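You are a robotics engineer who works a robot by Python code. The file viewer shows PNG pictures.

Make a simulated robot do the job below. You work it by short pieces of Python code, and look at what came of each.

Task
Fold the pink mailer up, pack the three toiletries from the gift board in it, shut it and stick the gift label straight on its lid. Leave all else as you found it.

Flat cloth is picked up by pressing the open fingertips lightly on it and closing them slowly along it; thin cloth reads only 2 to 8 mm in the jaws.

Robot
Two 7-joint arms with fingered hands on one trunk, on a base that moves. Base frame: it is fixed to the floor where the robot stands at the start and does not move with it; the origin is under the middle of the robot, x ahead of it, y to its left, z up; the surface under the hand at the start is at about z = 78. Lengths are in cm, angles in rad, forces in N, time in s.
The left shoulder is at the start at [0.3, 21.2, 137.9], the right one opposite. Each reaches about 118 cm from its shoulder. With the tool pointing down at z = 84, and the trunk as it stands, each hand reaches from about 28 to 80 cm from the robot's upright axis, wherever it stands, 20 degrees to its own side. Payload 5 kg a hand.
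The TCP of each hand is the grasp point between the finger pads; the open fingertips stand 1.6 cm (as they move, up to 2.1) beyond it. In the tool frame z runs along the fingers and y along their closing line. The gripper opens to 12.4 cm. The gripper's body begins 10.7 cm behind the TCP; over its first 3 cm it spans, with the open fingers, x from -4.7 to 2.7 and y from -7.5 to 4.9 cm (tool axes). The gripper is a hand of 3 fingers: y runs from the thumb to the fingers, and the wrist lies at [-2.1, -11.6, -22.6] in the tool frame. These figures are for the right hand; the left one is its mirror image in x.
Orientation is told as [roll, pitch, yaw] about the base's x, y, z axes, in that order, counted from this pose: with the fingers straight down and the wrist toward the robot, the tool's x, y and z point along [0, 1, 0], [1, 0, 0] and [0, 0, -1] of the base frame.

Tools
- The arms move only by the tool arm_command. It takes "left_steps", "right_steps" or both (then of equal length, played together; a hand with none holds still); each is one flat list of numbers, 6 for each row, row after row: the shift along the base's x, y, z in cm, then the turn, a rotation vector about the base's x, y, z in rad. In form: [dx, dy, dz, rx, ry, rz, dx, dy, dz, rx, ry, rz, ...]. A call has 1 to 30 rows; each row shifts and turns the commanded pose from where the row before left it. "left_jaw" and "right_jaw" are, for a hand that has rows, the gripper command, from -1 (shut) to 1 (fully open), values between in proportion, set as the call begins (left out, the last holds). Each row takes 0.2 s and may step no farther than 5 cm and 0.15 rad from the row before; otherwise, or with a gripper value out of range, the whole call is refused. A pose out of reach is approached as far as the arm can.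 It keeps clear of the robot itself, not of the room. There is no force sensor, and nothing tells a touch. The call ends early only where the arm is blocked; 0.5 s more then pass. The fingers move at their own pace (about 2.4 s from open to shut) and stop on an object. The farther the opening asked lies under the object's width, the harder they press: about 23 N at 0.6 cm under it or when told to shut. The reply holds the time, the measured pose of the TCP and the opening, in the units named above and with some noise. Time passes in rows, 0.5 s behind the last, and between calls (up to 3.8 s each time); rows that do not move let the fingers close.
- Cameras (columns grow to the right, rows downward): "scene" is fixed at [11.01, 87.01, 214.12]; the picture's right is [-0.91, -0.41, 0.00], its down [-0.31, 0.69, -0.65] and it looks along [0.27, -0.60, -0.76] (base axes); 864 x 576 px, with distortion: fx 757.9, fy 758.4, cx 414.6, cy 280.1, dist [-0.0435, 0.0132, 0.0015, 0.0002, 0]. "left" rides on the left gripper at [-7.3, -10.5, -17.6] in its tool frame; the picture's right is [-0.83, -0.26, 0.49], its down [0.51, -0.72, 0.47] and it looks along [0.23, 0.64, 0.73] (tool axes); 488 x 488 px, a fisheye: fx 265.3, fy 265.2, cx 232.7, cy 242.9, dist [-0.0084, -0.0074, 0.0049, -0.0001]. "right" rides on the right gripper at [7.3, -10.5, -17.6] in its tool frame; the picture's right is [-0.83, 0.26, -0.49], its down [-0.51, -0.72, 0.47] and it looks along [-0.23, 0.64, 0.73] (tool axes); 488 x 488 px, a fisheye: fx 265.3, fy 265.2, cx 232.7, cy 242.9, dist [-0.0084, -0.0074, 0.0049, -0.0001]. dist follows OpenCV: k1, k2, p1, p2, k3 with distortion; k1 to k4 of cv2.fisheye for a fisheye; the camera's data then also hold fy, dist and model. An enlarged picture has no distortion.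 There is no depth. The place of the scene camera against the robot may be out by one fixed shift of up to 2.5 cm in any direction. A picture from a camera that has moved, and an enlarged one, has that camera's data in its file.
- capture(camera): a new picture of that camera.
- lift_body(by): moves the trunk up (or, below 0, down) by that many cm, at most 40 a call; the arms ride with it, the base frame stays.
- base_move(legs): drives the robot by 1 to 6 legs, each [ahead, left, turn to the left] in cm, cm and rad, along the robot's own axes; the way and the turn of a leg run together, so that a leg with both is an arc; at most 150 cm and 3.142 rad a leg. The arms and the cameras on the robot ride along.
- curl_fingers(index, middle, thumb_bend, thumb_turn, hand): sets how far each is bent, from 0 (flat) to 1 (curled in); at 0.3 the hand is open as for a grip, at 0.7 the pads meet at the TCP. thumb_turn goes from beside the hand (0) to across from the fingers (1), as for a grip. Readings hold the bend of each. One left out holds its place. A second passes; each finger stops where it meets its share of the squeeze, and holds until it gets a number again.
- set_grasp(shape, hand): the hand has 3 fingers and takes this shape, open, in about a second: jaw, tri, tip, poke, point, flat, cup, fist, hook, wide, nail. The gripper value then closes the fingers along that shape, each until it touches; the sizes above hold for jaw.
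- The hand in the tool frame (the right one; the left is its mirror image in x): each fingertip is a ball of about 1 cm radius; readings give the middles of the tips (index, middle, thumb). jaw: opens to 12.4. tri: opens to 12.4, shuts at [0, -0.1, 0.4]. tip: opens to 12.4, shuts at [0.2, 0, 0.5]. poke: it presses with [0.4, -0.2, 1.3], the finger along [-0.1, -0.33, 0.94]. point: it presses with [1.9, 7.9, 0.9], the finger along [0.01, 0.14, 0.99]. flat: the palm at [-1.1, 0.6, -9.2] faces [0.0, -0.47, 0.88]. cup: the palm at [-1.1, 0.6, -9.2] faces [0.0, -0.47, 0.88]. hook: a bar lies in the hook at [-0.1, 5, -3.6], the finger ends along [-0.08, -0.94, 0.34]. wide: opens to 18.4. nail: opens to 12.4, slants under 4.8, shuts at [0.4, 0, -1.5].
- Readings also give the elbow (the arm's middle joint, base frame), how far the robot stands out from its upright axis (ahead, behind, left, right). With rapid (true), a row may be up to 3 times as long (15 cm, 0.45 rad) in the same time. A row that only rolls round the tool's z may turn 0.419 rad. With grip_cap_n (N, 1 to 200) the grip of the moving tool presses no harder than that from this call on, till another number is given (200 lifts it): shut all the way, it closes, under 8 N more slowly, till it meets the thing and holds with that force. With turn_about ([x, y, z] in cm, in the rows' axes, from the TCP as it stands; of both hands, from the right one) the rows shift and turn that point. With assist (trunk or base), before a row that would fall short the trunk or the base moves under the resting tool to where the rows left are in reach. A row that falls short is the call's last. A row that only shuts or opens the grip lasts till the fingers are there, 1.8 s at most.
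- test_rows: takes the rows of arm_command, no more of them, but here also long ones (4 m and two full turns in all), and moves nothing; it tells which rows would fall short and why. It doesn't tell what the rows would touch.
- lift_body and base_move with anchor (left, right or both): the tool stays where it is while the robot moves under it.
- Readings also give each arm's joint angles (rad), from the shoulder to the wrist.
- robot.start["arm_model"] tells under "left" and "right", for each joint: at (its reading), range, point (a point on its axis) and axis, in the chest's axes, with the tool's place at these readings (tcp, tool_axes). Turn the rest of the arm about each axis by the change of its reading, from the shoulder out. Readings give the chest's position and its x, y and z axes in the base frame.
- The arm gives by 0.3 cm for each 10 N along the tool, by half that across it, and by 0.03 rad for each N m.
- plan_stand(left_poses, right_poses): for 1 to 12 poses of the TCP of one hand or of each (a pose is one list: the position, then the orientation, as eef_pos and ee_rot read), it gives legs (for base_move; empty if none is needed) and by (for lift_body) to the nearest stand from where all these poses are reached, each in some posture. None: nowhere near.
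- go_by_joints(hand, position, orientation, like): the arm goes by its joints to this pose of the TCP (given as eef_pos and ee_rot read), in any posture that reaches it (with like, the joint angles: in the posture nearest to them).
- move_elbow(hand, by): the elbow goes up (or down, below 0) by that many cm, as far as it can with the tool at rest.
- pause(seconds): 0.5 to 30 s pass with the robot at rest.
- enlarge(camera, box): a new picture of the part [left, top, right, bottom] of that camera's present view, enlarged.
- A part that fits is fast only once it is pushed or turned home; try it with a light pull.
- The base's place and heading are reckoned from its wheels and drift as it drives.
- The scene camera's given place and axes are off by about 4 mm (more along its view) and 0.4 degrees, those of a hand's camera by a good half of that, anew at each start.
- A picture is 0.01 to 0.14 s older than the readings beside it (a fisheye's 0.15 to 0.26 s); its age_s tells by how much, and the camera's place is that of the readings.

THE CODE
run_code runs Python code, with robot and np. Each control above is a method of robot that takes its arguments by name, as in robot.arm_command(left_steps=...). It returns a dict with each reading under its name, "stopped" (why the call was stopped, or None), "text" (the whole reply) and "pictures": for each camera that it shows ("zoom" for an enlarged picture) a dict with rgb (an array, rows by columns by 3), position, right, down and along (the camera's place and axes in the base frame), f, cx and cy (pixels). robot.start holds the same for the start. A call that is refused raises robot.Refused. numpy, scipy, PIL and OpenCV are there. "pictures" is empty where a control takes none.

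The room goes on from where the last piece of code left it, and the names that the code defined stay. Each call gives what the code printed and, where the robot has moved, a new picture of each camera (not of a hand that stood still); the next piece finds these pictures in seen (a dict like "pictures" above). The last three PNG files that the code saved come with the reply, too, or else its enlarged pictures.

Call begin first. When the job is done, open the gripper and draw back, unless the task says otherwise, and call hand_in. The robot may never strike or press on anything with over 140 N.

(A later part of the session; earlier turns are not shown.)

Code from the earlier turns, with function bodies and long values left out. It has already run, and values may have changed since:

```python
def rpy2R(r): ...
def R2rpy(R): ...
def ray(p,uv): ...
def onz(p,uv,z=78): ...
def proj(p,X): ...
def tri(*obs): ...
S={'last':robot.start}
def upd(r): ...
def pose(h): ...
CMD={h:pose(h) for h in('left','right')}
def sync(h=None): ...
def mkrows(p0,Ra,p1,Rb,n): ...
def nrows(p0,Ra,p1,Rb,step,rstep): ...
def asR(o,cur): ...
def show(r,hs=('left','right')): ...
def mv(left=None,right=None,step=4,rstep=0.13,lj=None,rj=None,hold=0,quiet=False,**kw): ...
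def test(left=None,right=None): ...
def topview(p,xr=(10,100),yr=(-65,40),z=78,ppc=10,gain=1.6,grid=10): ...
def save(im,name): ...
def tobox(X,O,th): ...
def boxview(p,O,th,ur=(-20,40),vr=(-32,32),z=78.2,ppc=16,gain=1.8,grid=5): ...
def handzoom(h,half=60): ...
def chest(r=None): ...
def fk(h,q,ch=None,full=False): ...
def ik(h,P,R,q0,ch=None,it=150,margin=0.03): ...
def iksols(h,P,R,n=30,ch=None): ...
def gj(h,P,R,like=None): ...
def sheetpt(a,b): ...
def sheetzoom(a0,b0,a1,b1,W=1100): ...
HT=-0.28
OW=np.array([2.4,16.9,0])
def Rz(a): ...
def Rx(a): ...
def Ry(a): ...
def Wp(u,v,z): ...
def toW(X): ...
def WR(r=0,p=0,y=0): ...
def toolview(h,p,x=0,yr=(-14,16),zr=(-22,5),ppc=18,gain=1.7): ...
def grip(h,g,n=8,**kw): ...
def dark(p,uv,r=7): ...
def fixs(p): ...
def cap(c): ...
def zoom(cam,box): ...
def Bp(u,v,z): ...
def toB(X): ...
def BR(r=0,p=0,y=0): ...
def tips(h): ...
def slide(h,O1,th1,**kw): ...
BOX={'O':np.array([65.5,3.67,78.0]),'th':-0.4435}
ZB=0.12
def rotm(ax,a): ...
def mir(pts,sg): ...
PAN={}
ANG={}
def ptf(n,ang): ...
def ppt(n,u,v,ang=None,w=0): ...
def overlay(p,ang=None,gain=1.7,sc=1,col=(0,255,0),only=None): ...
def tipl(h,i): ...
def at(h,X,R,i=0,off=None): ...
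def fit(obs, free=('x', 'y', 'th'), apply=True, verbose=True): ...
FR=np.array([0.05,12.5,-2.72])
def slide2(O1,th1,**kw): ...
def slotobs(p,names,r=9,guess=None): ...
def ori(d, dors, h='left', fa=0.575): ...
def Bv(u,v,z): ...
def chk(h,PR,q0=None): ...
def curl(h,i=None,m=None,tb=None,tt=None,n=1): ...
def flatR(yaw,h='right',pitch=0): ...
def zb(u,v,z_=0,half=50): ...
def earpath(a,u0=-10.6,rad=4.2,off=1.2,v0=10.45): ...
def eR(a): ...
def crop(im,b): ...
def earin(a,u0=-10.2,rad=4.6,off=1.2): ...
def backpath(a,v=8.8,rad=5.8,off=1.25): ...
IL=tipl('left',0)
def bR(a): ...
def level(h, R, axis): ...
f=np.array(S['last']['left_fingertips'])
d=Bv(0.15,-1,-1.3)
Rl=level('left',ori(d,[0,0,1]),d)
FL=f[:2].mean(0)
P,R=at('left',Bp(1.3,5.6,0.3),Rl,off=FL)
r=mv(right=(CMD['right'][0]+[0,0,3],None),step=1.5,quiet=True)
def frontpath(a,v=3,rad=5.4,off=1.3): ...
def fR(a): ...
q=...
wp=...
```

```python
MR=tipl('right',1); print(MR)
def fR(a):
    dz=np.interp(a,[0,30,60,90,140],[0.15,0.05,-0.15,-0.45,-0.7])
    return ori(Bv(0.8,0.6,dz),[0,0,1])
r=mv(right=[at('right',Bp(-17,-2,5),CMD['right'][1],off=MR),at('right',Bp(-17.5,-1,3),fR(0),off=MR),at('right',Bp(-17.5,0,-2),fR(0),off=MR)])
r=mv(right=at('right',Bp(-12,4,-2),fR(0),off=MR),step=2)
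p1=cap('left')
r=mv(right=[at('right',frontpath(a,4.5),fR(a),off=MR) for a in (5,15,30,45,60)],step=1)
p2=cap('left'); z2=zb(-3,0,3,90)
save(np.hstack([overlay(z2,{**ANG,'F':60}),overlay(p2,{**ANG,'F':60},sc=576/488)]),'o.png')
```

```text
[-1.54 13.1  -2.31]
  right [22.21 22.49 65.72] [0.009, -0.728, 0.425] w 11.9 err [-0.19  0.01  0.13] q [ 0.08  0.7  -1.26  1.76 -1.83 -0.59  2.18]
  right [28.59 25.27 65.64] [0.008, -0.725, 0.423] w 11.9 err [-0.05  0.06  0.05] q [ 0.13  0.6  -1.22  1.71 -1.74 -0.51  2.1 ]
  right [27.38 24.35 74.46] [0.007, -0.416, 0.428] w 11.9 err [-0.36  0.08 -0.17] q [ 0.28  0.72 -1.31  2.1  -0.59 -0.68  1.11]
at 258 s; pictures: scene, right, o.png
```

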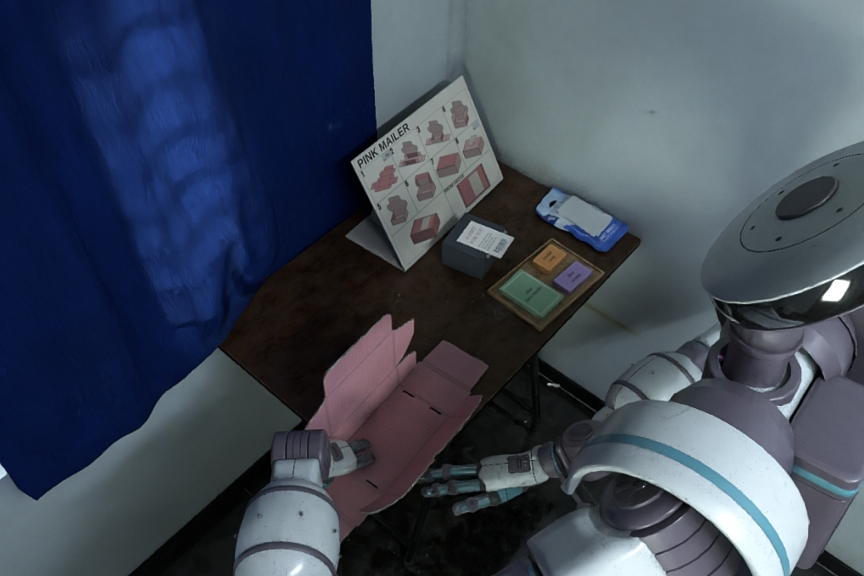

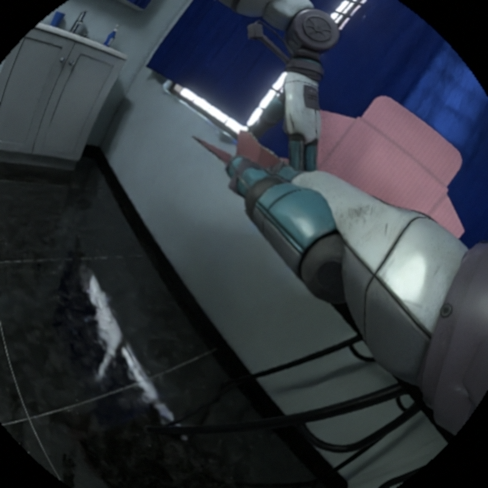

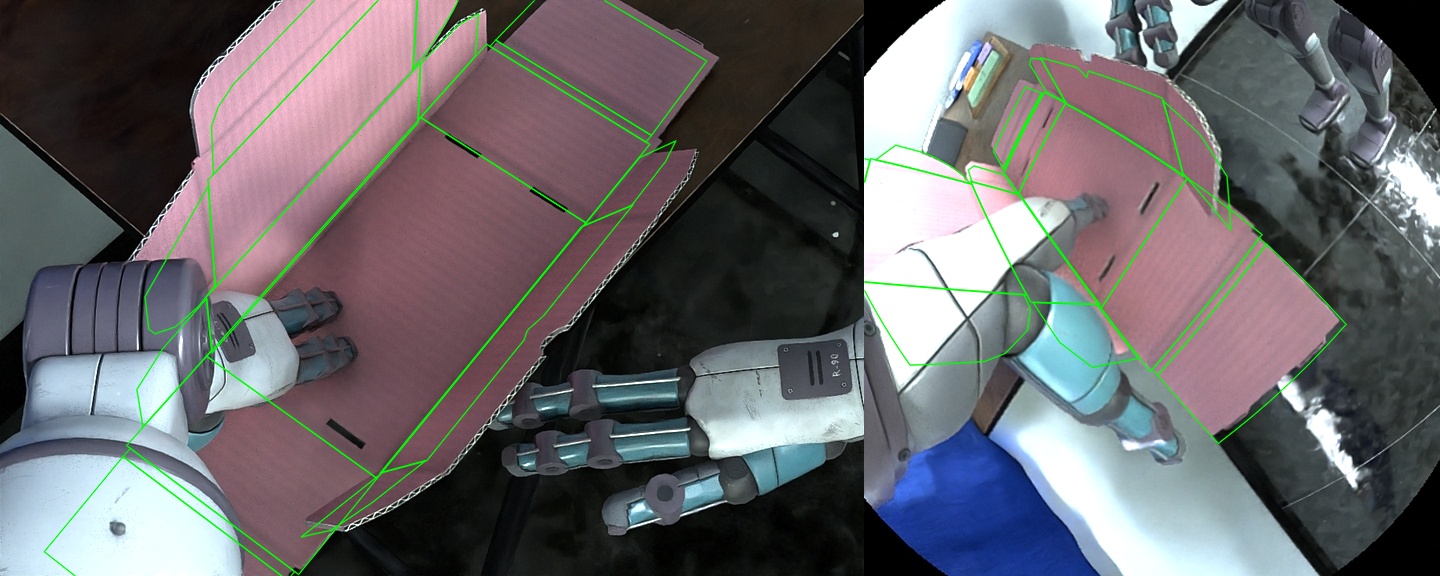

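```python
r=mv(left=(CMD['left'][0]-[0,0,0.3],None),quiet=True)
r=mv(right=[at('right',frontpath(a,4.5,5.2,1.1),fR(a),off=MR) for a in (70,80,90,100)],step=0.8)
print(toB(tips('left')[0]),toB(tips('left')[1]),toB(tips('right')[1]))
p2=cap('left'); z2=zb(-3,0,3,90)
save(np.hstack([overlay(z2,{**ANG,'F':100}),overlay(p2,{**ANG,'F':100},sc=576/488)]),'o.png')
```

```text
right [29.24 22.93 79.82] [0.001, -0.115, 0.433] w 11.9 err [-0.43  0.19  0.14] q [ 0.56  0.69 -1.38  2.23 -0.01 -1.06  0.84]
[0.   6.02 1.01] [2.7  3.8  1.37] [-7.39  4.71  5.75]
at 261 s; pictures: scene, right, left, o.png
```

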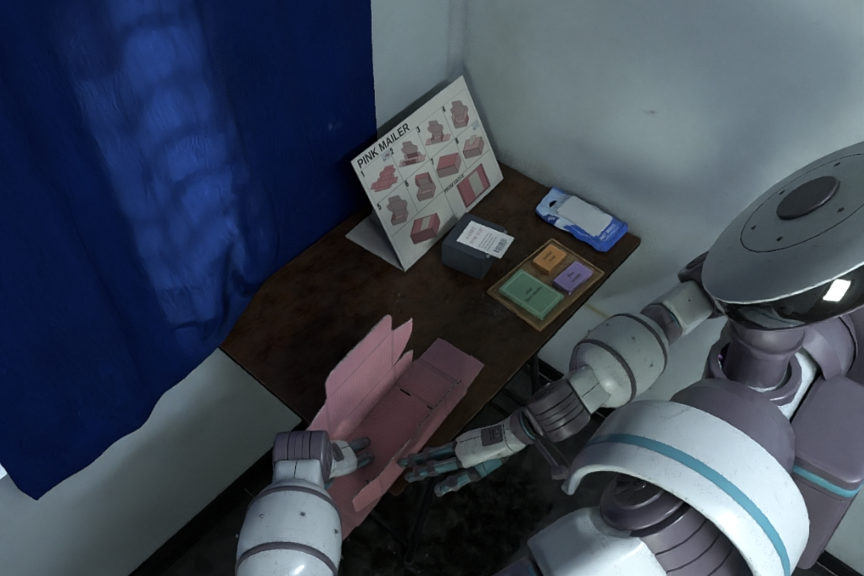

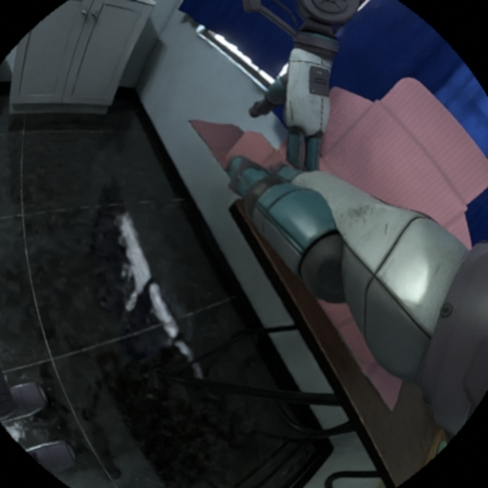

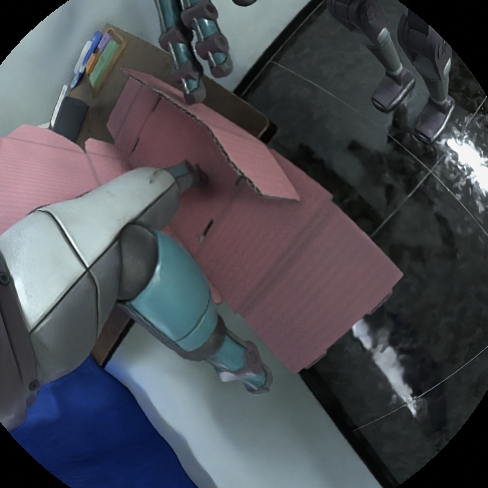

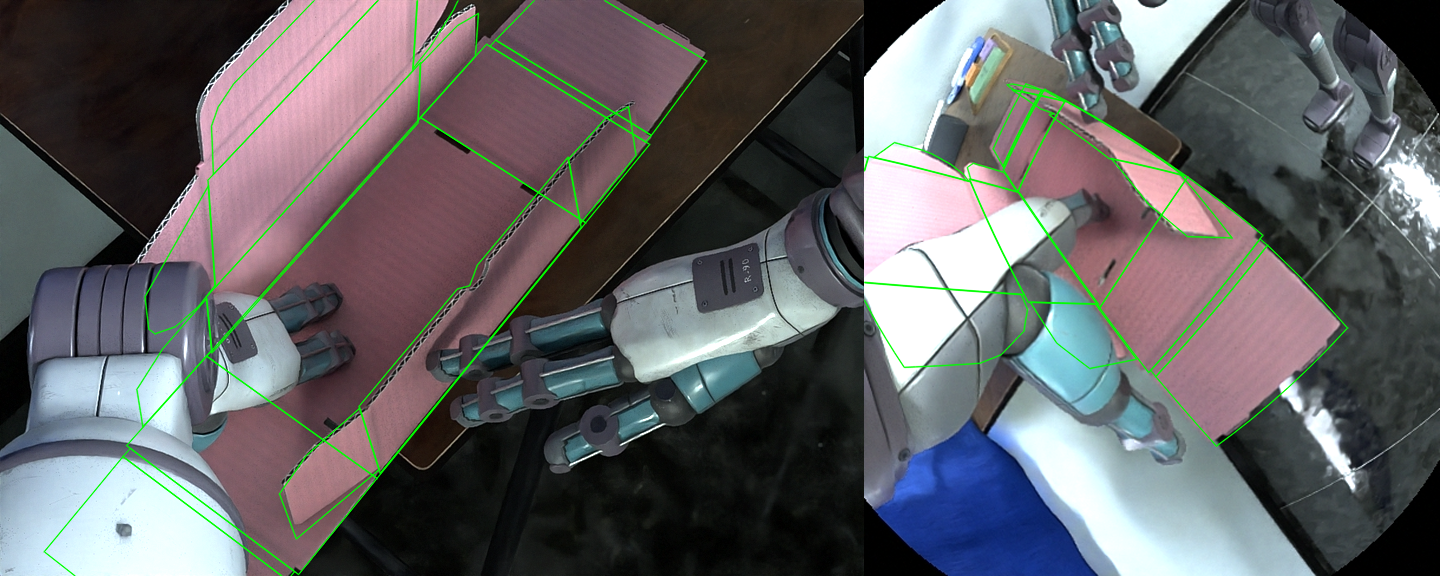

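```python
r=mv(right=[at('right',frontpath(a,4.5,5.0,1.1),fR(a),off=MR) for a in (110,120,128,134)],step=0.8,hold=2)
p1=cap('left'); z1=zb(-3,0,3,90)
r=mv(right=[at('right',frontpath(a,4.5,5.2,1.1),fR(a),off=MR) for a in (120,100,80)]+[at('right',Bp(-13,2,7),fR(90),off=MR)],step=1.2,hold=2)
p2=cap('left'); z2=zb(-3,0,3,90)
save(np.vstack([np.hstack([overlay(z1,{**ANG,'F':135}),overlay(p1,{**ANG,'F':135},sc=576/488)]),np.hstack([overlay(z2,{**ANG,'F':90}),overlay(p2,{**ANG,'F':90},sc=576/488)])]),'o.png')
```

```text
right [31.87 22.25 80.48] [-0.003, -0.001, 0.438] w 11.9 err [-0.26  0.28  0.11] q [ 0.65  0.65 -1.37  2.2   0.19 -1.15  0.78]
  right [23.31 21.73 80.68] [-0.006, -0.156, 0.423] w 11.9 err [ 0.01  0.05 -0.05] q [ 0.44  0.78 -1.39  2.34 -0.18 -1.04  0.9 ]
at 266 s; pictures: scene, right, left, o.png
```

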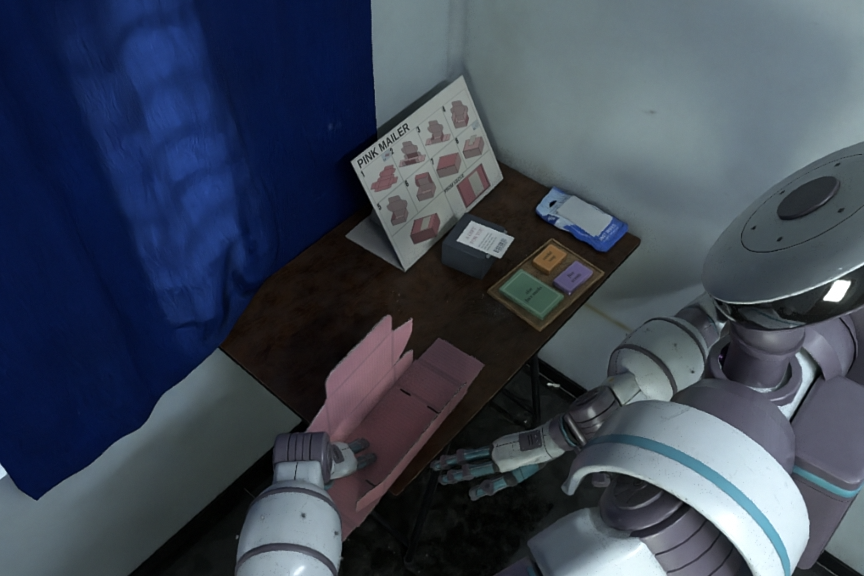

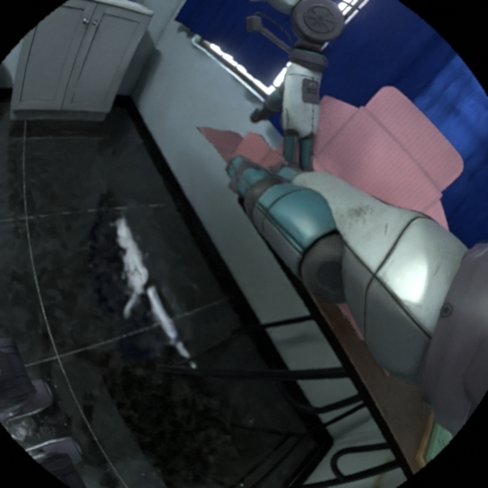

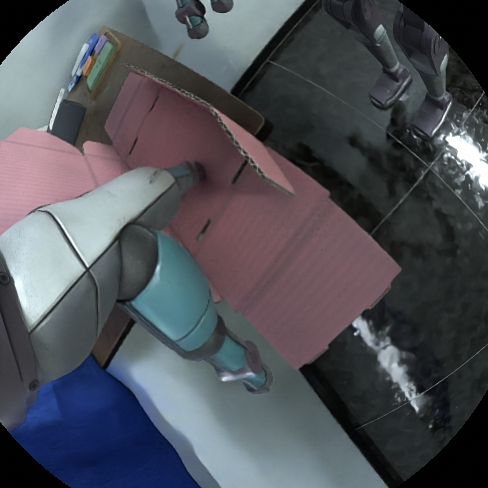

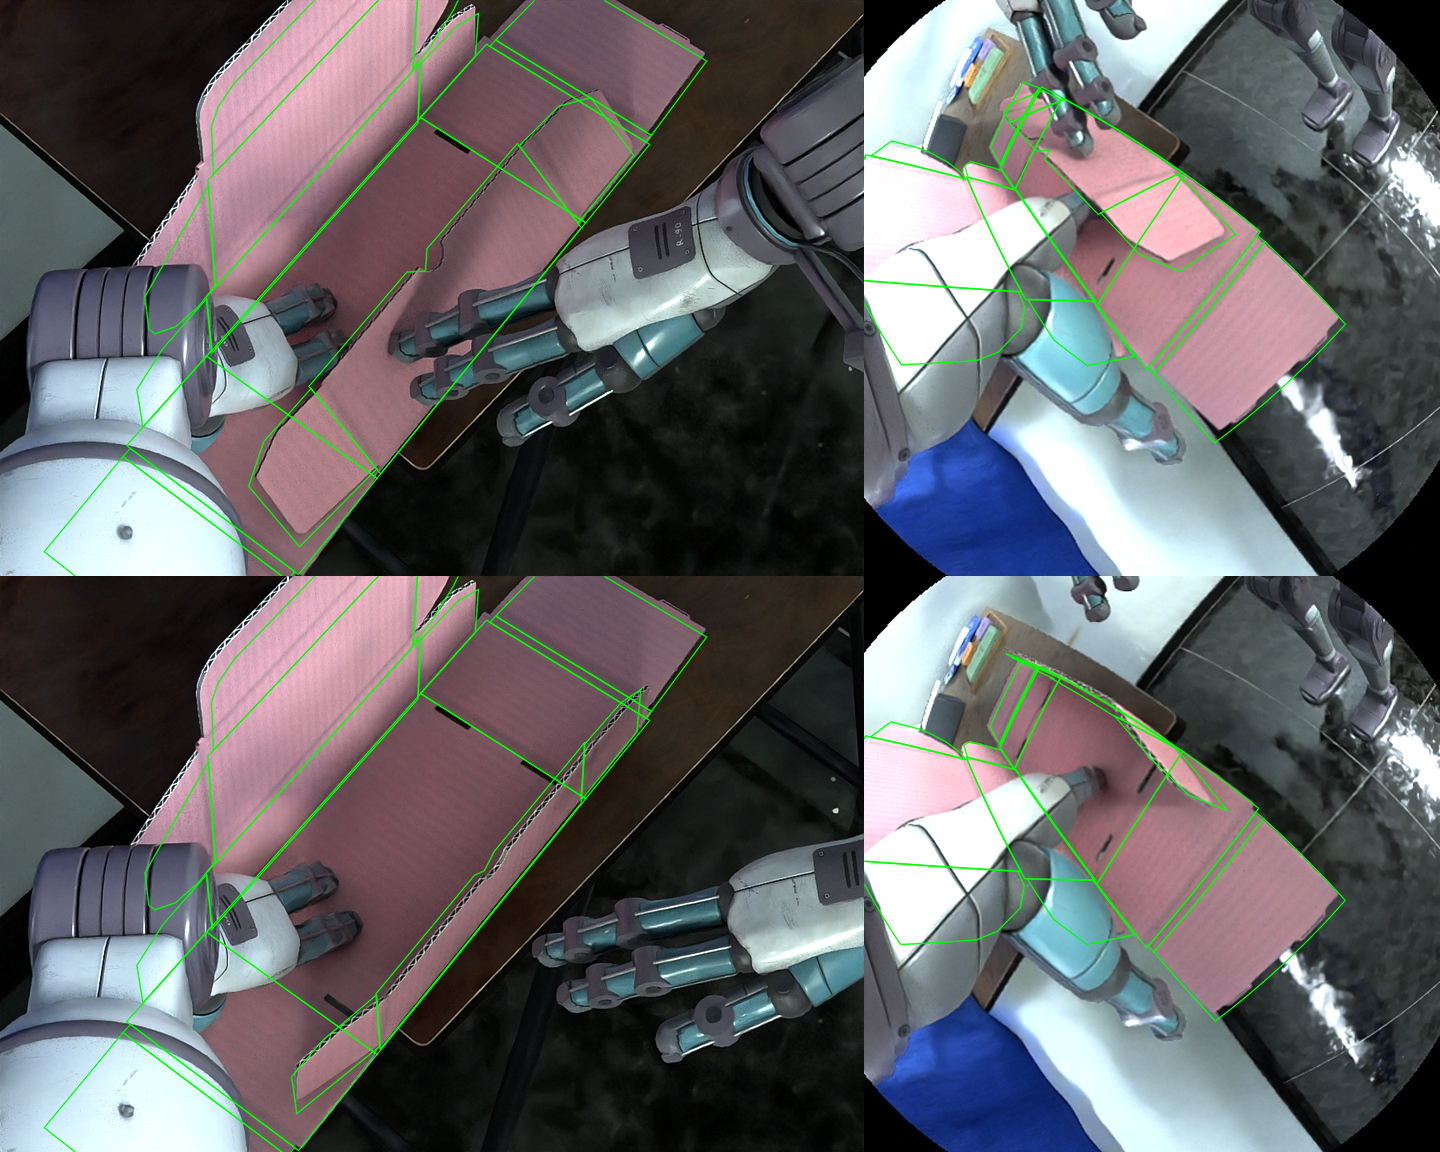

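```python
ANG.update(F=88)
def seg(a,b,r0,r1=None,n=4):
    r1=r0 if r1 is None else r1
    return [(np.array(a,float)*(1-t)+np.array(b,float)*t,r0*(1-t)+r1*t) for t in np.linspace(0,1,n)]
def handmodel(shape,w=12.4):
    M={}
    M['palm']=sum([seg((x,-6.5,-15.7),(x,2.5,-9.8),1.7,n=5) for x in(-2.0,0,1.2)],[])
    M['wrist']=[(np.array([-2.1,-11.6,-22.6]),5.3),(np.array([-1.5,-8.8,-17.8]),3.6)]
    M['cam']=seg((7.3,-10.7,-18.2),(2,-10,-19),1.9,0.8,3)
    def straight(x,tip): return seg((x,3.7,-9.2),tip,1.2,1.0,8)
    def chain(ps,r=1.05): return sum([seg(ps[i],ps[i+1],r,n=3) for i in range(len(ps)-1)],[])
    thumbbase=lambda m: seg((0.5,-4,-11.3),m,1.6,1.4,2)+[((np.array((0.5,-4,-11.3))+np.array(m))/2,2.1)]
    if shape in('needle','flat','two','needleo'):
        M['index']=straight(1.55,(1.55,12.3,-2.9))
        if shape in('needle','needleo'): M['middle']=chain([(-1.5,3.7,-9.2),(-1.5,3,-4),(-1.4,-0.6,-4),(-1.3,-1.5,-6.5)])
        else: M['middle']=straight(-1.5,(-1.5,13.4,-2.3))
        if shape=='needle': M['thumb']=thumbbase((0.3,-6,-5.7))+chain([(0.3,-6,-5.7),(0.5,-2.6,-2.7),(0.8,-0.6,-5)],1.1)
        elif shape=='flat': M['thumb']=seg((2.5,-4,-12),(4,-1,-10),1.7,2.1,2)+seg((4.5,1,-8.5),(5.1,7.2,-5.6),1.3,1.05,5)
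        else: M['thumb']=thumbbase((0,-6,-5.7))+chain([(0,-6,-5.7),(0,-7.2,-1.8),(0,-7.6,0.4)],1.1)
    elif shape=='jaw':
        t=w/12.4; L=lambda a,b: tuple(np.array(a)*(1-t)+np.array(b)*t)
        M['index']=chain([(1.3,3.7,-9.2),L((1.1,2.8,-3.2),(1.1,5.7,-3.5)),L((0.9,1.7,-0.3),(0.9,6.7,-0.5)),L((0.8,1.0,0.7),(0.9,7.2,0.6))])
        M['middle']=chain([(-1.5,3.7,-9.2),L((-1.6,3.5,-4),(-1.6,7,-5.2)),L((-1.6,1.9,-0.7),(-1.6,7.1,-1.6)),L((-1.6,1.0,0.7),(-1.6,7.3,0.6))])
        m=L((0,-3.6,-5.5),(0,-5.9,-5.7))
        M['thumb']=thumbbase(m)+chain([m,L((0,-2.2,-1.4),(0,-7.1,-1.8)),L((0,-1.2,0.5),(0,-7.5,0.3))],1.1)
    return M
def pdist(P2,poly):
    poly=np.array(poly,float); a=poly; b=np.roll(poly,-1,0); ab=b-a
    t=np.clip(((P2[:,None,:]-a)*ab).sum(2)/(ab*ab).sum(1),0,1); d=np.linalg.norm(P2[:,None,:]-(a+t[:,:,None]*ab),axis=2).min(1)
    y=P2[:,1:2];x=P2[:,0:1]
    cr=((a[:,1]>y)!=(b[:,1]>y))&(x<(ab[:,0]*(y-a[:,1])/np.where(ab[:,1]==0,1e-9,ab[:,1])+a[:,0]))
    return np.where(cr.sum(1)%2==1,0,d)
def clear(h,PR,shape,ang=None,w=12.4,thr=0.8,pr=True,label=''):
    ang={**ANG,**(ang or {})}; M=handmodel(shape,w); out=[]
    sx=np.array([1 if h=='right' else -1,1,1])
    TF={n:ptf(n,ang) for n in PAN}
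    for part,sp in M.items():
        Cw=np.array([PR[0]+PR[1]@(c*sx) for c,_ in sp]); rr=np.array([x for _,x in sp])
        Cb=(Cw-BOX['O'])@Rz(BOX['th'])
        for n in PAN:
            R,t=TF[n]; Lc=(Cb-t)@R
            d=(np.hypot(pdist(Lc[:,:2],PAN[n][3]),Lc[:,2]-ZB)-rr-0.12).min()
            if d<thr: out.append((part,n,round(float(d),2)))
        Wc=(Cw-OW)@Rz(HT); dx=np.maximum(32.6-Wc[:,0],0);dy=np.maximum(Wc[:,1]-24.3,0);dz=np.maximum(Wc[:,2]-78,np.maximum(76-Wc[:,2],0))
        d=(np.sqrt(dx**2+dy**2+dz**2)-rr).min()
        if d<thr: out.append((part,'table',round(float(d),2)))
    if pr: print(label,out)
    return out
def dirv(az,tilt): 
    az=np.radians(az);tilt=np.radians(tilt); return Bv(np.cos(az)*np.cos(tilt),np.sin(az)*np.cos(tilt),-np.sin(tilt))
def oriAT(az,tilt,roll=0):
    d=dirv(az,tilt); return rotm(d,np.radians(roll))@ori(d,dirv(az,tilt-90))
r=mv(right=at('right',Bp(-14,-14,16),oriAT(60,45),off=MR))
r=upd(robot.set_grasp(shape='poke',hand='right')); r=upd(robot.pause(seconds=1.5)); print(r['right_fingertips'])
curl('right',i=0,n=4); IR=tipl('right',0)
def earpt(n,a,rad=4.6,h=3.6,off=1.25):
    sg=1 if n[-1]=='L' else -1; su=1 if n[1]=='B' else -1
    return ppt(n,su*(6.7+h),sg*(10.45+rad),{**ANG,n:a},-off)
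def ebR(a,sg=1): return oriAT(sg*np.interp(a,[0,45,90,135],[95,85,62,55]),np.interp(a,[0,45,135],[45,45,55]))
for a in (-20,0,20,45,70,90,110,130):
    PR=at('right',earpt('eBR',a),ebR(a),off=IR); clear('right',PR,'needle',{'eBR':max(a,0)},label=a); chk('right',PR)
```

```text
right [20.79  1.35 94.27] [0.001, 0.206, 0.83] w 11.9 err [-0.1   0.04 -0.21] q [ 0.99  1.24 -1.38  2.5   0.96 -1.02  0.18]
[[0.35, 0.05, 0.41], [-1.27, -0.48, -5.72], [0.78, -0.4, -5.01]]
  right [0.4, 0.93, 1.0, 1.0] [[1.06, 4.89, 0.86], [-1.27, -0.48, -5.72], [0.78, -0.4, -5.01]]
-20 [('index', 'B', 0.55), ('index', 'lid', 0.75)]
right e 0.001 q [ 1.21  0.62 -1.43  1.46  1.55 -1.11 -1.  ] mg 0.9 elbow [-19.4  -53.28  40.26] wrist [ 13.41 -25.25  30.21]
0 [('palm', 'dR', -0.0), ('index', 'B', -0.95), ('index', 'lid', -0.7), ('index', 'eBR', 0.45), ('index', 'dR', -0.56)]
right e 0.001 q [ 1.2   0.65 -1.44  1.51  1.54 -1.1  -0.98] mg 0.91 elbow [-20.37 -54.53  40.33] wrist [ 11.92 -25.95  30.13]
20 [('palm', 'dR', -1.66), ('index', 'B', -0.36), ('index', 'lid', -0.47), ('index', 'eBR', 0.46), ('index', 'dR', -1.06)]
right e 0.0 q [ 1.18  0.69 -1.43  1.58  1.49 -1.07 -0.86] mg 0.93 elbow [-21.86 -56.09  40.16] wrist [  9.42 -26.39  30.03]
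45 [('palm', 'dR', -1.19), ('middle', 'dR', -0.53)]
right e 0.0 q [ 1.15  0.73 -1.43  1.67  1.42 -1.03 -0.7 ] mg 0.84 elbow [-23.33 -57.4   39.87] wrist [  6.36 -26.04  29.93]
70 [('palm', 'dR', -1.65), ('index', 'B', 0.67), ('middle', 'dR', -0.77)]
right e 0.0 q [ 1.11  0.74 -1.41  1.78  1.22 -1.05 -0.33] mg 0.74 elbow [-24.39 -57.72  38.78] wrist [  2.63 -23.63  30.36]
90 [('palm', 'dR', -1.0), ('index', 'B', -0.0), ('index', 'lid', 0.67), ('middle', 'lid', 0.7), ('middle', 'dR', -0.3)]
right e 0.0 q [ 1.08  0.72 -1.4   1.83  1.08 -1.1  -0.05] mg 0.68 elbow [-24.41 -56.97  37.65] wrist [  0.57 -21.04  30.69]
110 [('palm', 'lid', -0.62), ('palm', 'dR', -1.03), ('index', 'B', -0.26), ('index', 'lid', 0.49), ('middle', 'lid', -0.36), ('middle', 'dR', -0.35)]
right e 0.0 q [ 1.09  0.68 -1.4   1.83  1.04 -1.17  0.05] mg 0.68 elbow [-23.25 -55.34  37.02] wrist [  0.46 -18.4   31.01]
130 [('palm', 'lid', -1.65), ('palm', 'dR', -0.93), ('index', 'B', -1.08), ('index', 'lid', -0.11), ('middle', 'lid', -1.02), ('middle', 'eBR', 0.58), ('middle', 'dR', 0.16)]
right e 0.0 q [ 1.1   0.63 -1.4   1.81  1.01 -1.22  0.13] mg 0.7 elbow [-21.86 -53.41  36.53] wrist [  1.03 -15.83  31.31]
at 276 s; pictures: scene, right
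```

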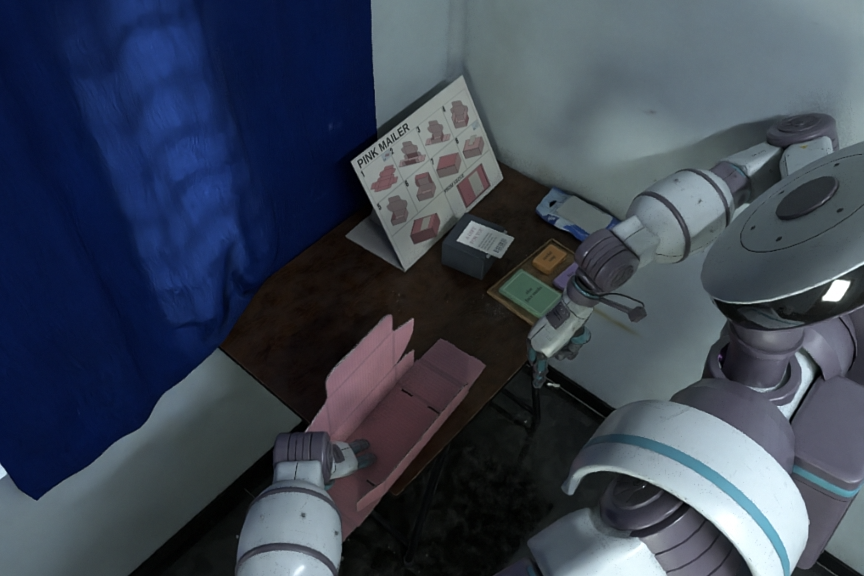

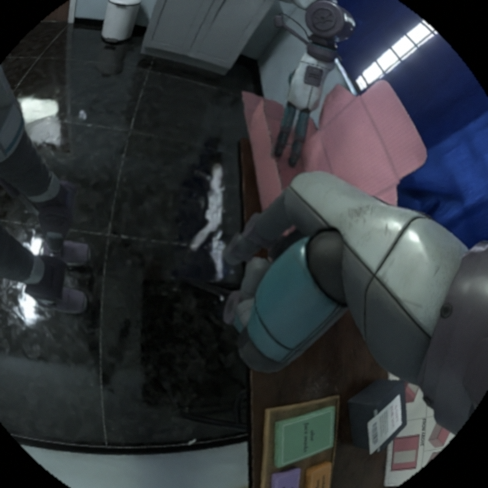

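```python
r=upd(robot.pause(seconds=1.0)); print(r['right_bend'],r['right_fingertips'],toW(r['right_elbow']))
for k in range(6):
    if S['last']['right_bend'][0]<0.02: break
    curl('right',i=0)
r=upd(robot.pause(seconds=1.0)); print(r['right_bend'],r['right_fingertips'])
IR=tipl('right',0)
for a in (-20,0,20,45,70,90,110,130):
    PR=at('right',earpt('eBR',a),ebR(a),off=IR); clear('right',PR,'needle',{'eBR':max(a,0)},label=a); chk('right',PR)
```

```text
[0.35, 0.93, 1.0, 1.0] [[1.13, 5.9, 0.66], [-1.27, -0.48, -5.72], [0.78, -0.4, -5.01]] [  4.66 -57.4  125.97]
  right [0.32, 0.93, 1.0, 1.0] [[1.11, 6.6, 0.54], [-1.27, -0.48, -5.72], [0.78, -0.4, -5.01]]
  right [0.19, 0.93, 1.0, 1.0] [[1.26, 9.27, -0.66], [-1.27, -0.48, -5.72], [0.78, -0.4, -5.01]]
  right [0.0, 0.93, 1.0, 1.0] [[1.61, 11.83, -3.08], [-1.27, -0.48, -5.72], [0.78, -0.4, -5.01]]
[0.0, 0.93, 1.0, 1.0] [[1.62, 11.85, -2.93], [-1.27, -0.48, -5.72], [0.78, -0.4, -5.01]]
-20 []
right e 0.0 q [ 1.19  0.68 -1.43  1.37  1.62 -1.11 -1.16] mg 0.9 elbow [-21.24 -55.56  40.43] wrist [ 14.64 -32.76  27.94]
0 [('index', 'eBR', 0.16)]
right e 0.0 q [ 1.18  0.71 -1.43  1.42  1.62 -1.1  -1.15] mg 0.91 elbow [-22.3  -56.8   40.59] wrist [ 13.15 -33.47  27.86]
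20 [('index', 'eBR', 0.04)]
right e 0.0 q [ 1.16  0.77 -1.44  1.51  1.57 -1.05 -1.03] mg 0.96 elbow [-24.25 -58.81  40.81] wrist [ 10.06 -33.98  27.78]
45 [('index', 'eBR', -0.1)]
right e 0.0 q [ 1.13  0.82 -1.44  1.63  1.5  -0.99 -0.86] mg 0.89 elbow [-26.39 -60.61  40.76] wrist [  6.25 -33.66  27.68]
70 [('index', 'eBR', -0.17)]
right e 0.0 q [ 1.09  0.87 -1.43  1.79  1.27 -0.98 -0.44] mg 0.72 elbow [-28.57 -62.06  40.42] wrist [  0.82 -31.13  28.48]
90 [('index', 'eBR', -0.21)]
right e 0.0 q [ 1.05  0.87 -1.41  1.89  1.1  -1.03 -0.12] mg 0.62 elbow [-29.26 -61.99  39.41] wrist [ -2.58 -28.16  29.11]
110 [('index', 'eBR', -0.26)]
right e 0.0 q [ 1.05  0.83 -1.41  1.92  1.05 -1.1  -0.  ] mg 0.6 elbow [-28.23 -60.78  38.59] wrist [ -3.1  -25.38  29.72]
130 [('index', 'eBR', -0.28)]
right e 0.0 q [ 1.05  0.78 -1.4   1.92  1.01 -1.17  0.1 ] mg 0.6 elbow [-26.82 -59.19  37.81] wrist [ -2.92 -22.64  30.33]
at 282 s; pictures: scene, right
```

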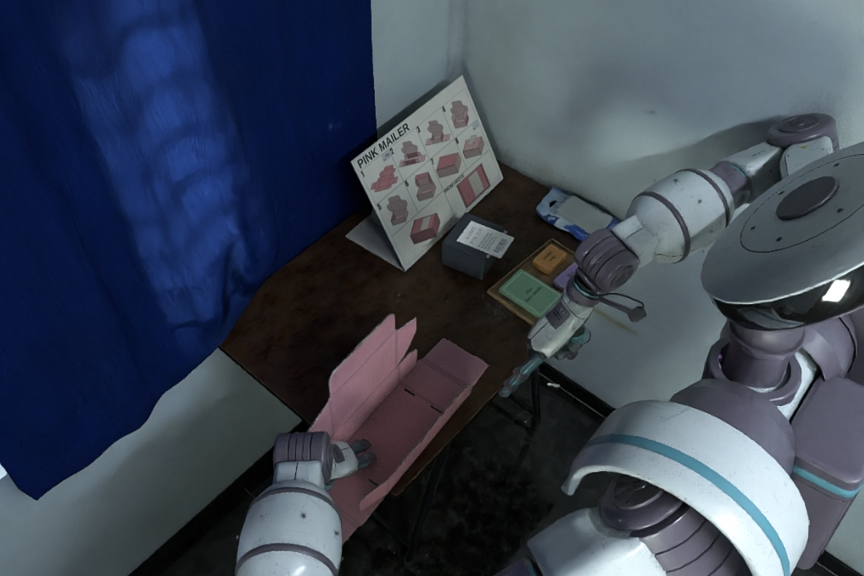

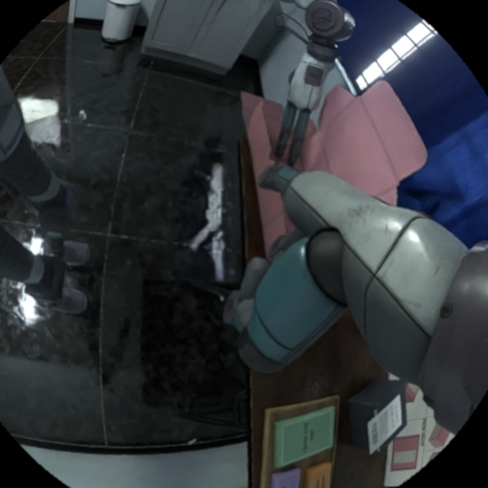

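```python
r=mv(right=[at('right',Bp(0,-22,14),oriAT(80,45),off=IR),at('right',Bp(10,-22,7),ebR(0),off=IR)])
print(toW(r['right_elbow']))
z=zb(0,-6,3,80); pr=cap('right')
fit(slotobs(z,['RB','RF','LF'],22))
save(np.hstack([overlay(z),overlay(pr,sc=576/488)]),'o.png')
```

```text
right [ 52.88 -15.03  84.51] [0.006, 0.21, 1.44] w 10.96 err [ 0.13  0.16 -0.1 ] q [ 1.19  0.76 -1.35  1.35  1.66 -1.2  -1.26]
[ 22.94 -43.7  119.8 ]
Traceback (most recent call last):
  File "code53", line 5, in <module>
    fit(slotobs(z,['RB','RF','LF'],22))
        ~~~~~~~^^^^^^^^^^^^^^^^^^^^^^^
  File "code31", line 7, in slotobs
    uv=dark(p,uv,r);uv=dark(p,uv,r)
  File "code21", line 6, in dark
    return np.array([u+(m*xx).sum()/m.sum(),v+(m*yy).sum()/m.sum()])
                        ~^~~
ValueError: operands could not be broadcast together with shapes (33,45) (45,45)
at 284 s; pictures: scene, right, left, 280_zoom.png
```

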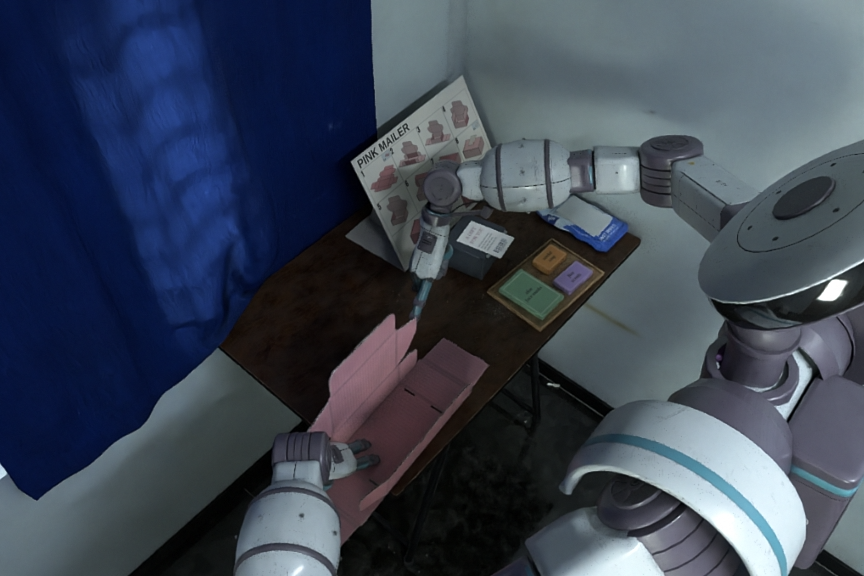

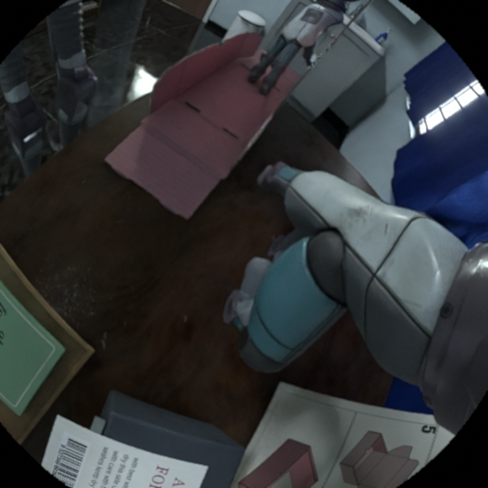

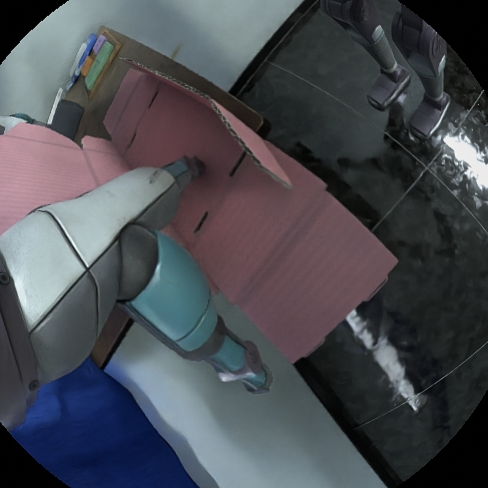

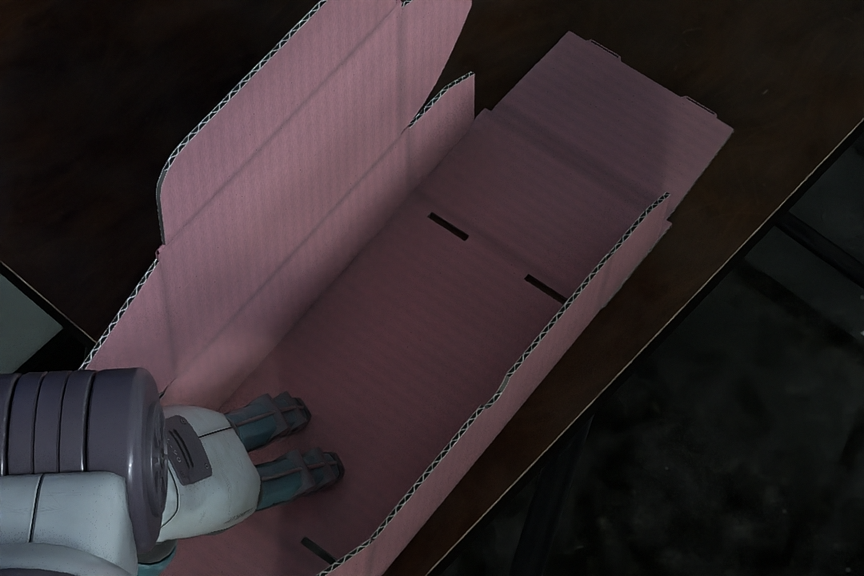

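```python
print(S['last']['left_fingertips'],S['last']['left_bend'])
r=mv(left=(CMD['left'][0]+[0,0,2.0],None),step=0.7,hold=4); print(S['last']['left_fingertips'])
def dark(p,uv,r=7):
    g=np.pad(p['rgb'][:,:,0].astype(float),r+1,mode='edge'); u,v=int(round(uv[0])),int(round(uv[1]))
    w=g[v+1:v+2*r+2,u+1:u+2*r+2]; m=np.clip(np.median(w)*0.6-w,0,None)
    yy,xx=np.mgrid[-r:r+1,-r:r+1]
    return np.array([u+(m*xx).sum()/m.sum(),v+(m*yy).sum()/m.sum()])
z=zb(0,-6,3,80); pl=cap('left')
save(np.hstack([overlay(z),overlay(pl,sc=576/488)]),'o.png')
```

```text
[[-2.06, 12.39, -3.78], [1.52, 13.38, -2.76], [0.06, -6.77, 0.29]] [0.0, 0.0, 0.32, 1.0]
  left [55.67 37.34 82.17] [0.354, 0.386, -1.952] w 17.56 err [-0.05  0.05  0.08] q [ 0.93  1.03 -1.29  1.91  1.07 -0.93 -0.96]
[[-1.68, 11.92, -3.05], [1.51, 13.06, -2.43], [0.06, -6.77, 0.29]]
at 287 s; pictures: scene, left, o.png
```

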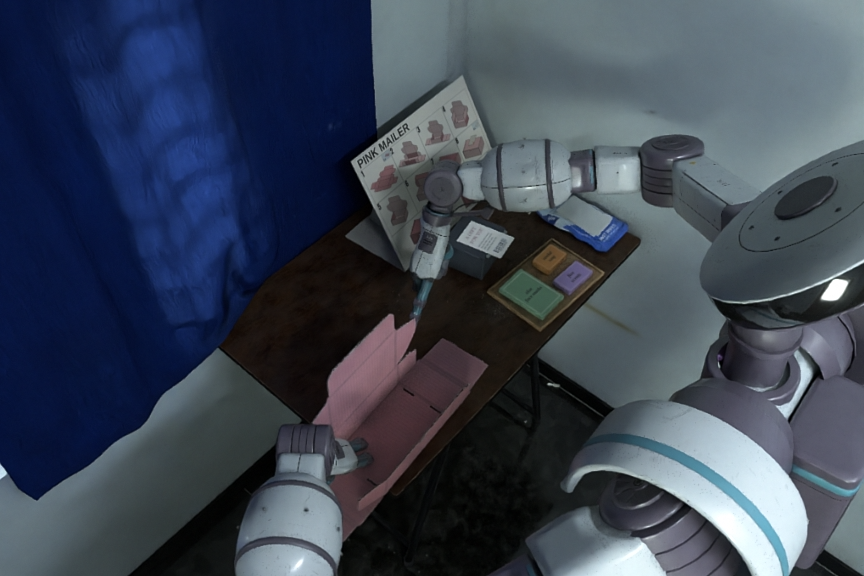

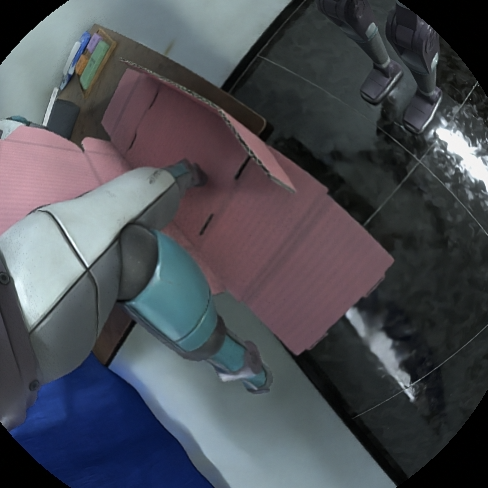

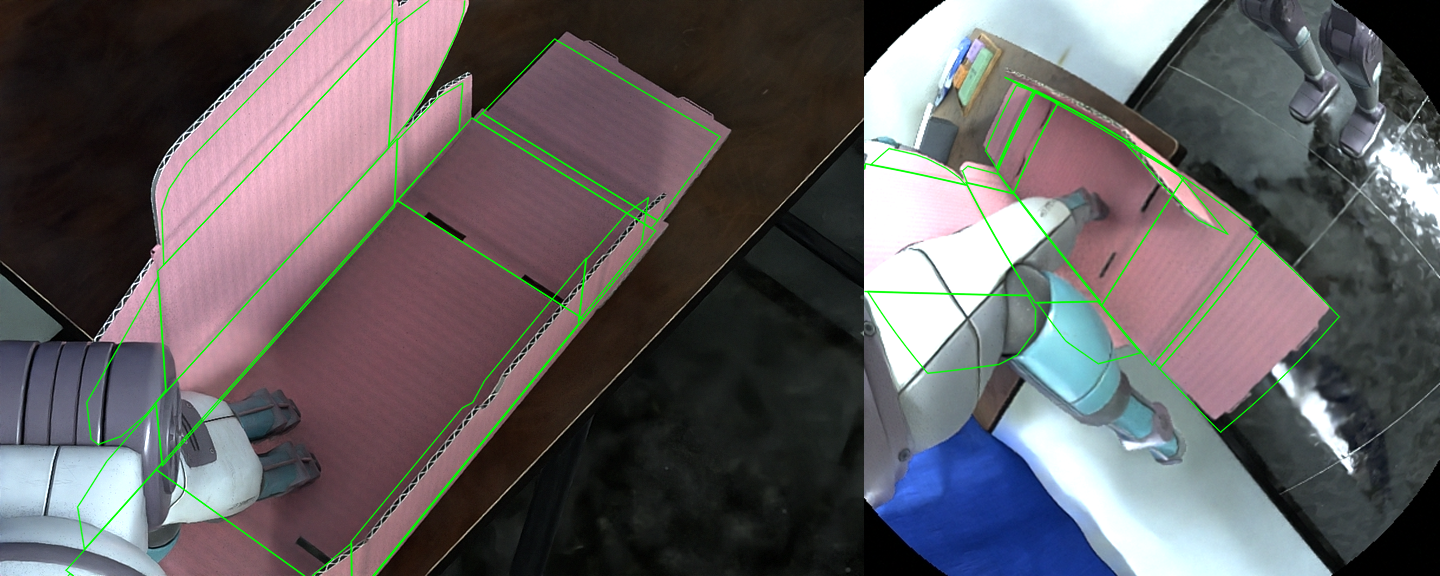

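```python
fit([(z,'base',3.6,-10.25,(445,226)),(z,'iR',6.1,-26,(567,32)),(z,'iR',-6.1,-26,(731,129)),(z,'base',-2.2,10.22,(300,541))]+slotobs(pl,['LB','LF'],8,{'LB':(207,224),'LF':(243,168)}))
fit([(z,'eBR',12.3,-16.8,(470,74)),(z,'eFR',-12.15,-16.8,(665,194)),(z,'lid',27.15,9.65,(156,250)),(z,'F',-14,1,(497,398))],free=('B','F','lid'))
r=mv(left=[at('left',Bp(0.3,4.5,2),Rl,off=FL),at('left',Bp(0.3,4.5,0.5),Rl,off=FL)],step=0.8)
r=mv(right=at('right',earpt('eBR',-18),ebR(0),off=IR),step=2)
r=mv(right=[at('right',earpt('eBR',a),ebR(a),off=IR) for a in (0,15,30,45,60,75,90)],step=1)
z=zb(0,-6,3,80); pr=cap('right')
save(np.hstack([overlay(z,{**ANG,'eBR':90}),overlay(pr,{**ANG,'eBR':90},sc=576/488)]),'o.png')
```

```text
{'x': 47.348, 'y': 19.885, 'th': -0.223} res [0.07 0.06 0.04 0.11 0.17 0.11] W [42.37 15.29 78.  ] 0.057
{'B': 90.494, 'F': 81.363, 'lid': 1.115} res [0.18 0.27 0.11 0.7 ] W [42.37 15.29 78.  ] 0.057
  left [54.08 35.36 81.08] [0.352, 0.363, -1.954] w 17.61 err [-0.11 -0.09  0.19] q [ 0.91  1.01 -1.29  1.92  1.04 -0.92 -0.93]
  right [53.18 -8.42 81.21] [0.001, 0.212, 1.438] w 10.96 err [ 0.02  0.14 -0.14] q [ 1.16  0.69 -1.38  1.37  1.6  -1.13 -1.17]
  right [40.13 -2.16 82.42] [0.001, 0.297, 0.852] w 10.71 err [0.08 0.11 0.07] q [ 1.06  0.89 -1.43  1.9   1.11 -1.02 -0.11]
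at 293 s; pictures: scene, right, left, o.png
```

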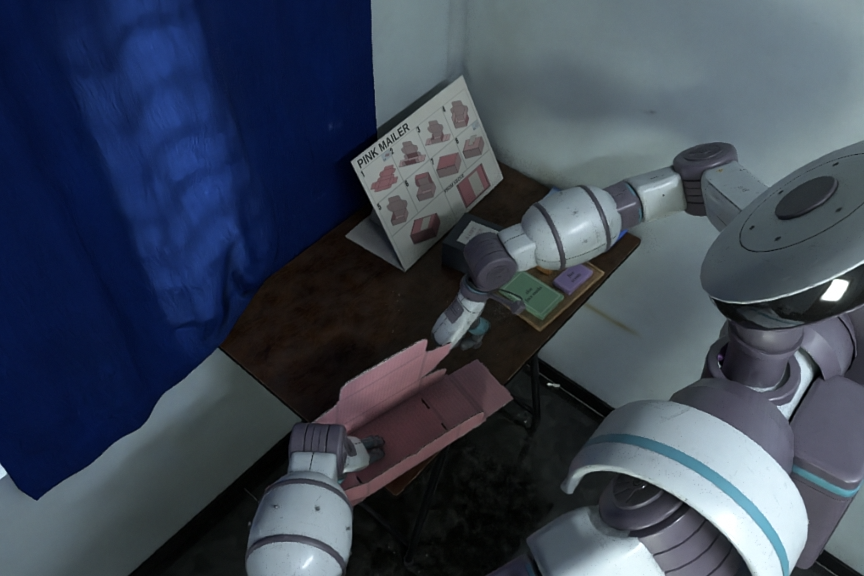

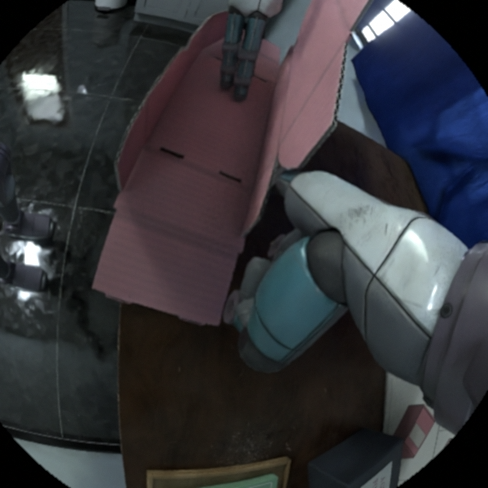

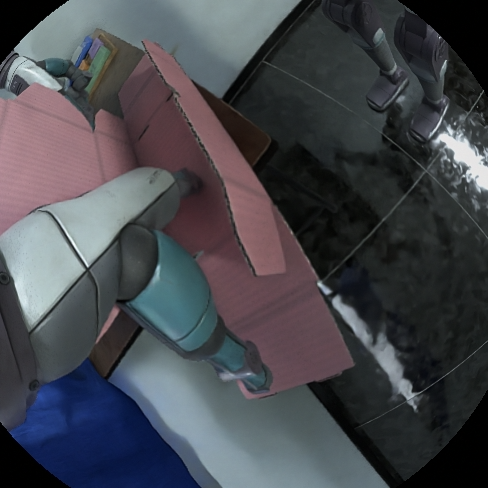

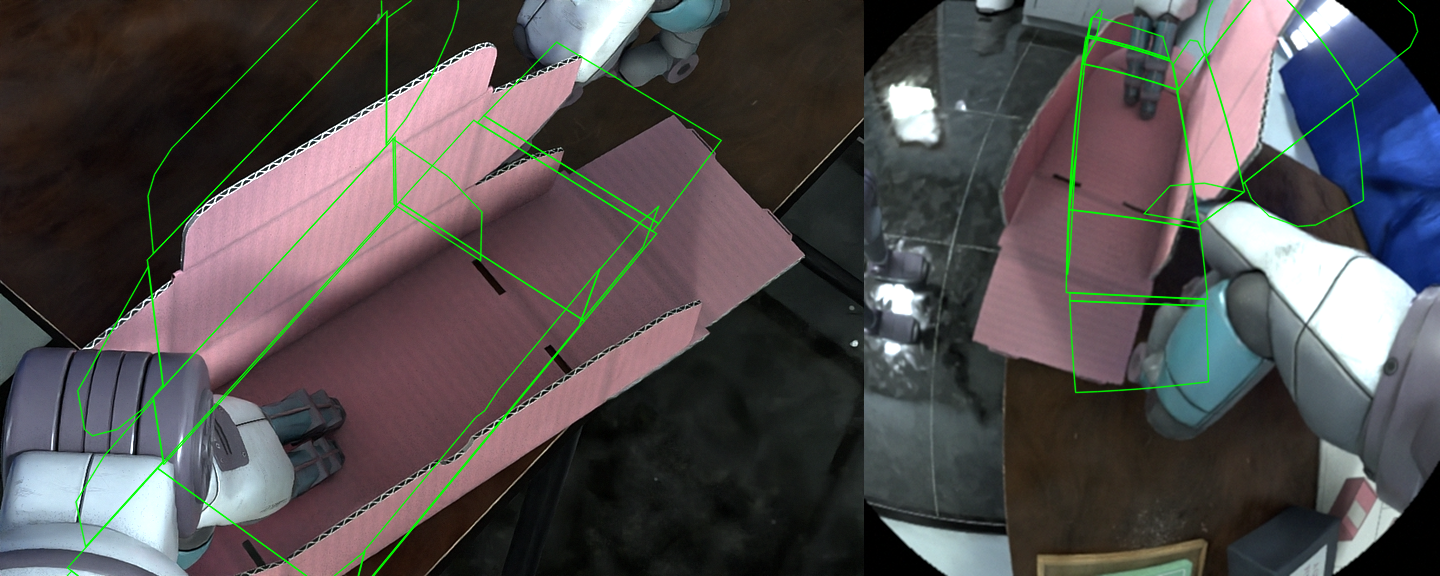

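```python
r=mv(right=(CMD['right'][0]+Bv(3,-4,1),None),step=2)
r=mv(right=(CMD['right'][0]+Bv(0,-5,6),None),left=(CMD['left'][0]+[0,0,3],None),step=2)
z=zb(0,-3,3,95)
BOX['th']=-0.53
save(overlay(z),'o.png')
```

```text
right [41.97 -6.66 83.28] [0.0, 0.297, 0.856] w 10.95 err [-0.12  0.18 -0.07] q [ 1.08  0.91 -1.4   1.83  1.2  -1.01 -0.24]
  left [54.05 35.39 83.9 ] [0.352, 0.384, -1.953] w 17.88 err [-0.14 -0.06  0.01] q [ 0.94  1.02 -1.28  1.97  1.04 -0.98 -0.9 ]
  right [ 40.95 -11.68  89.39] [0.0, 0.297, 0.856] w 10.95 err [-0.03  0.03  0.04] q [ 1.15  1.02 -1.37  1.88  1.32 -1.06 -0.31]
at 298 s; pictures: scene, right, left, o.png
```

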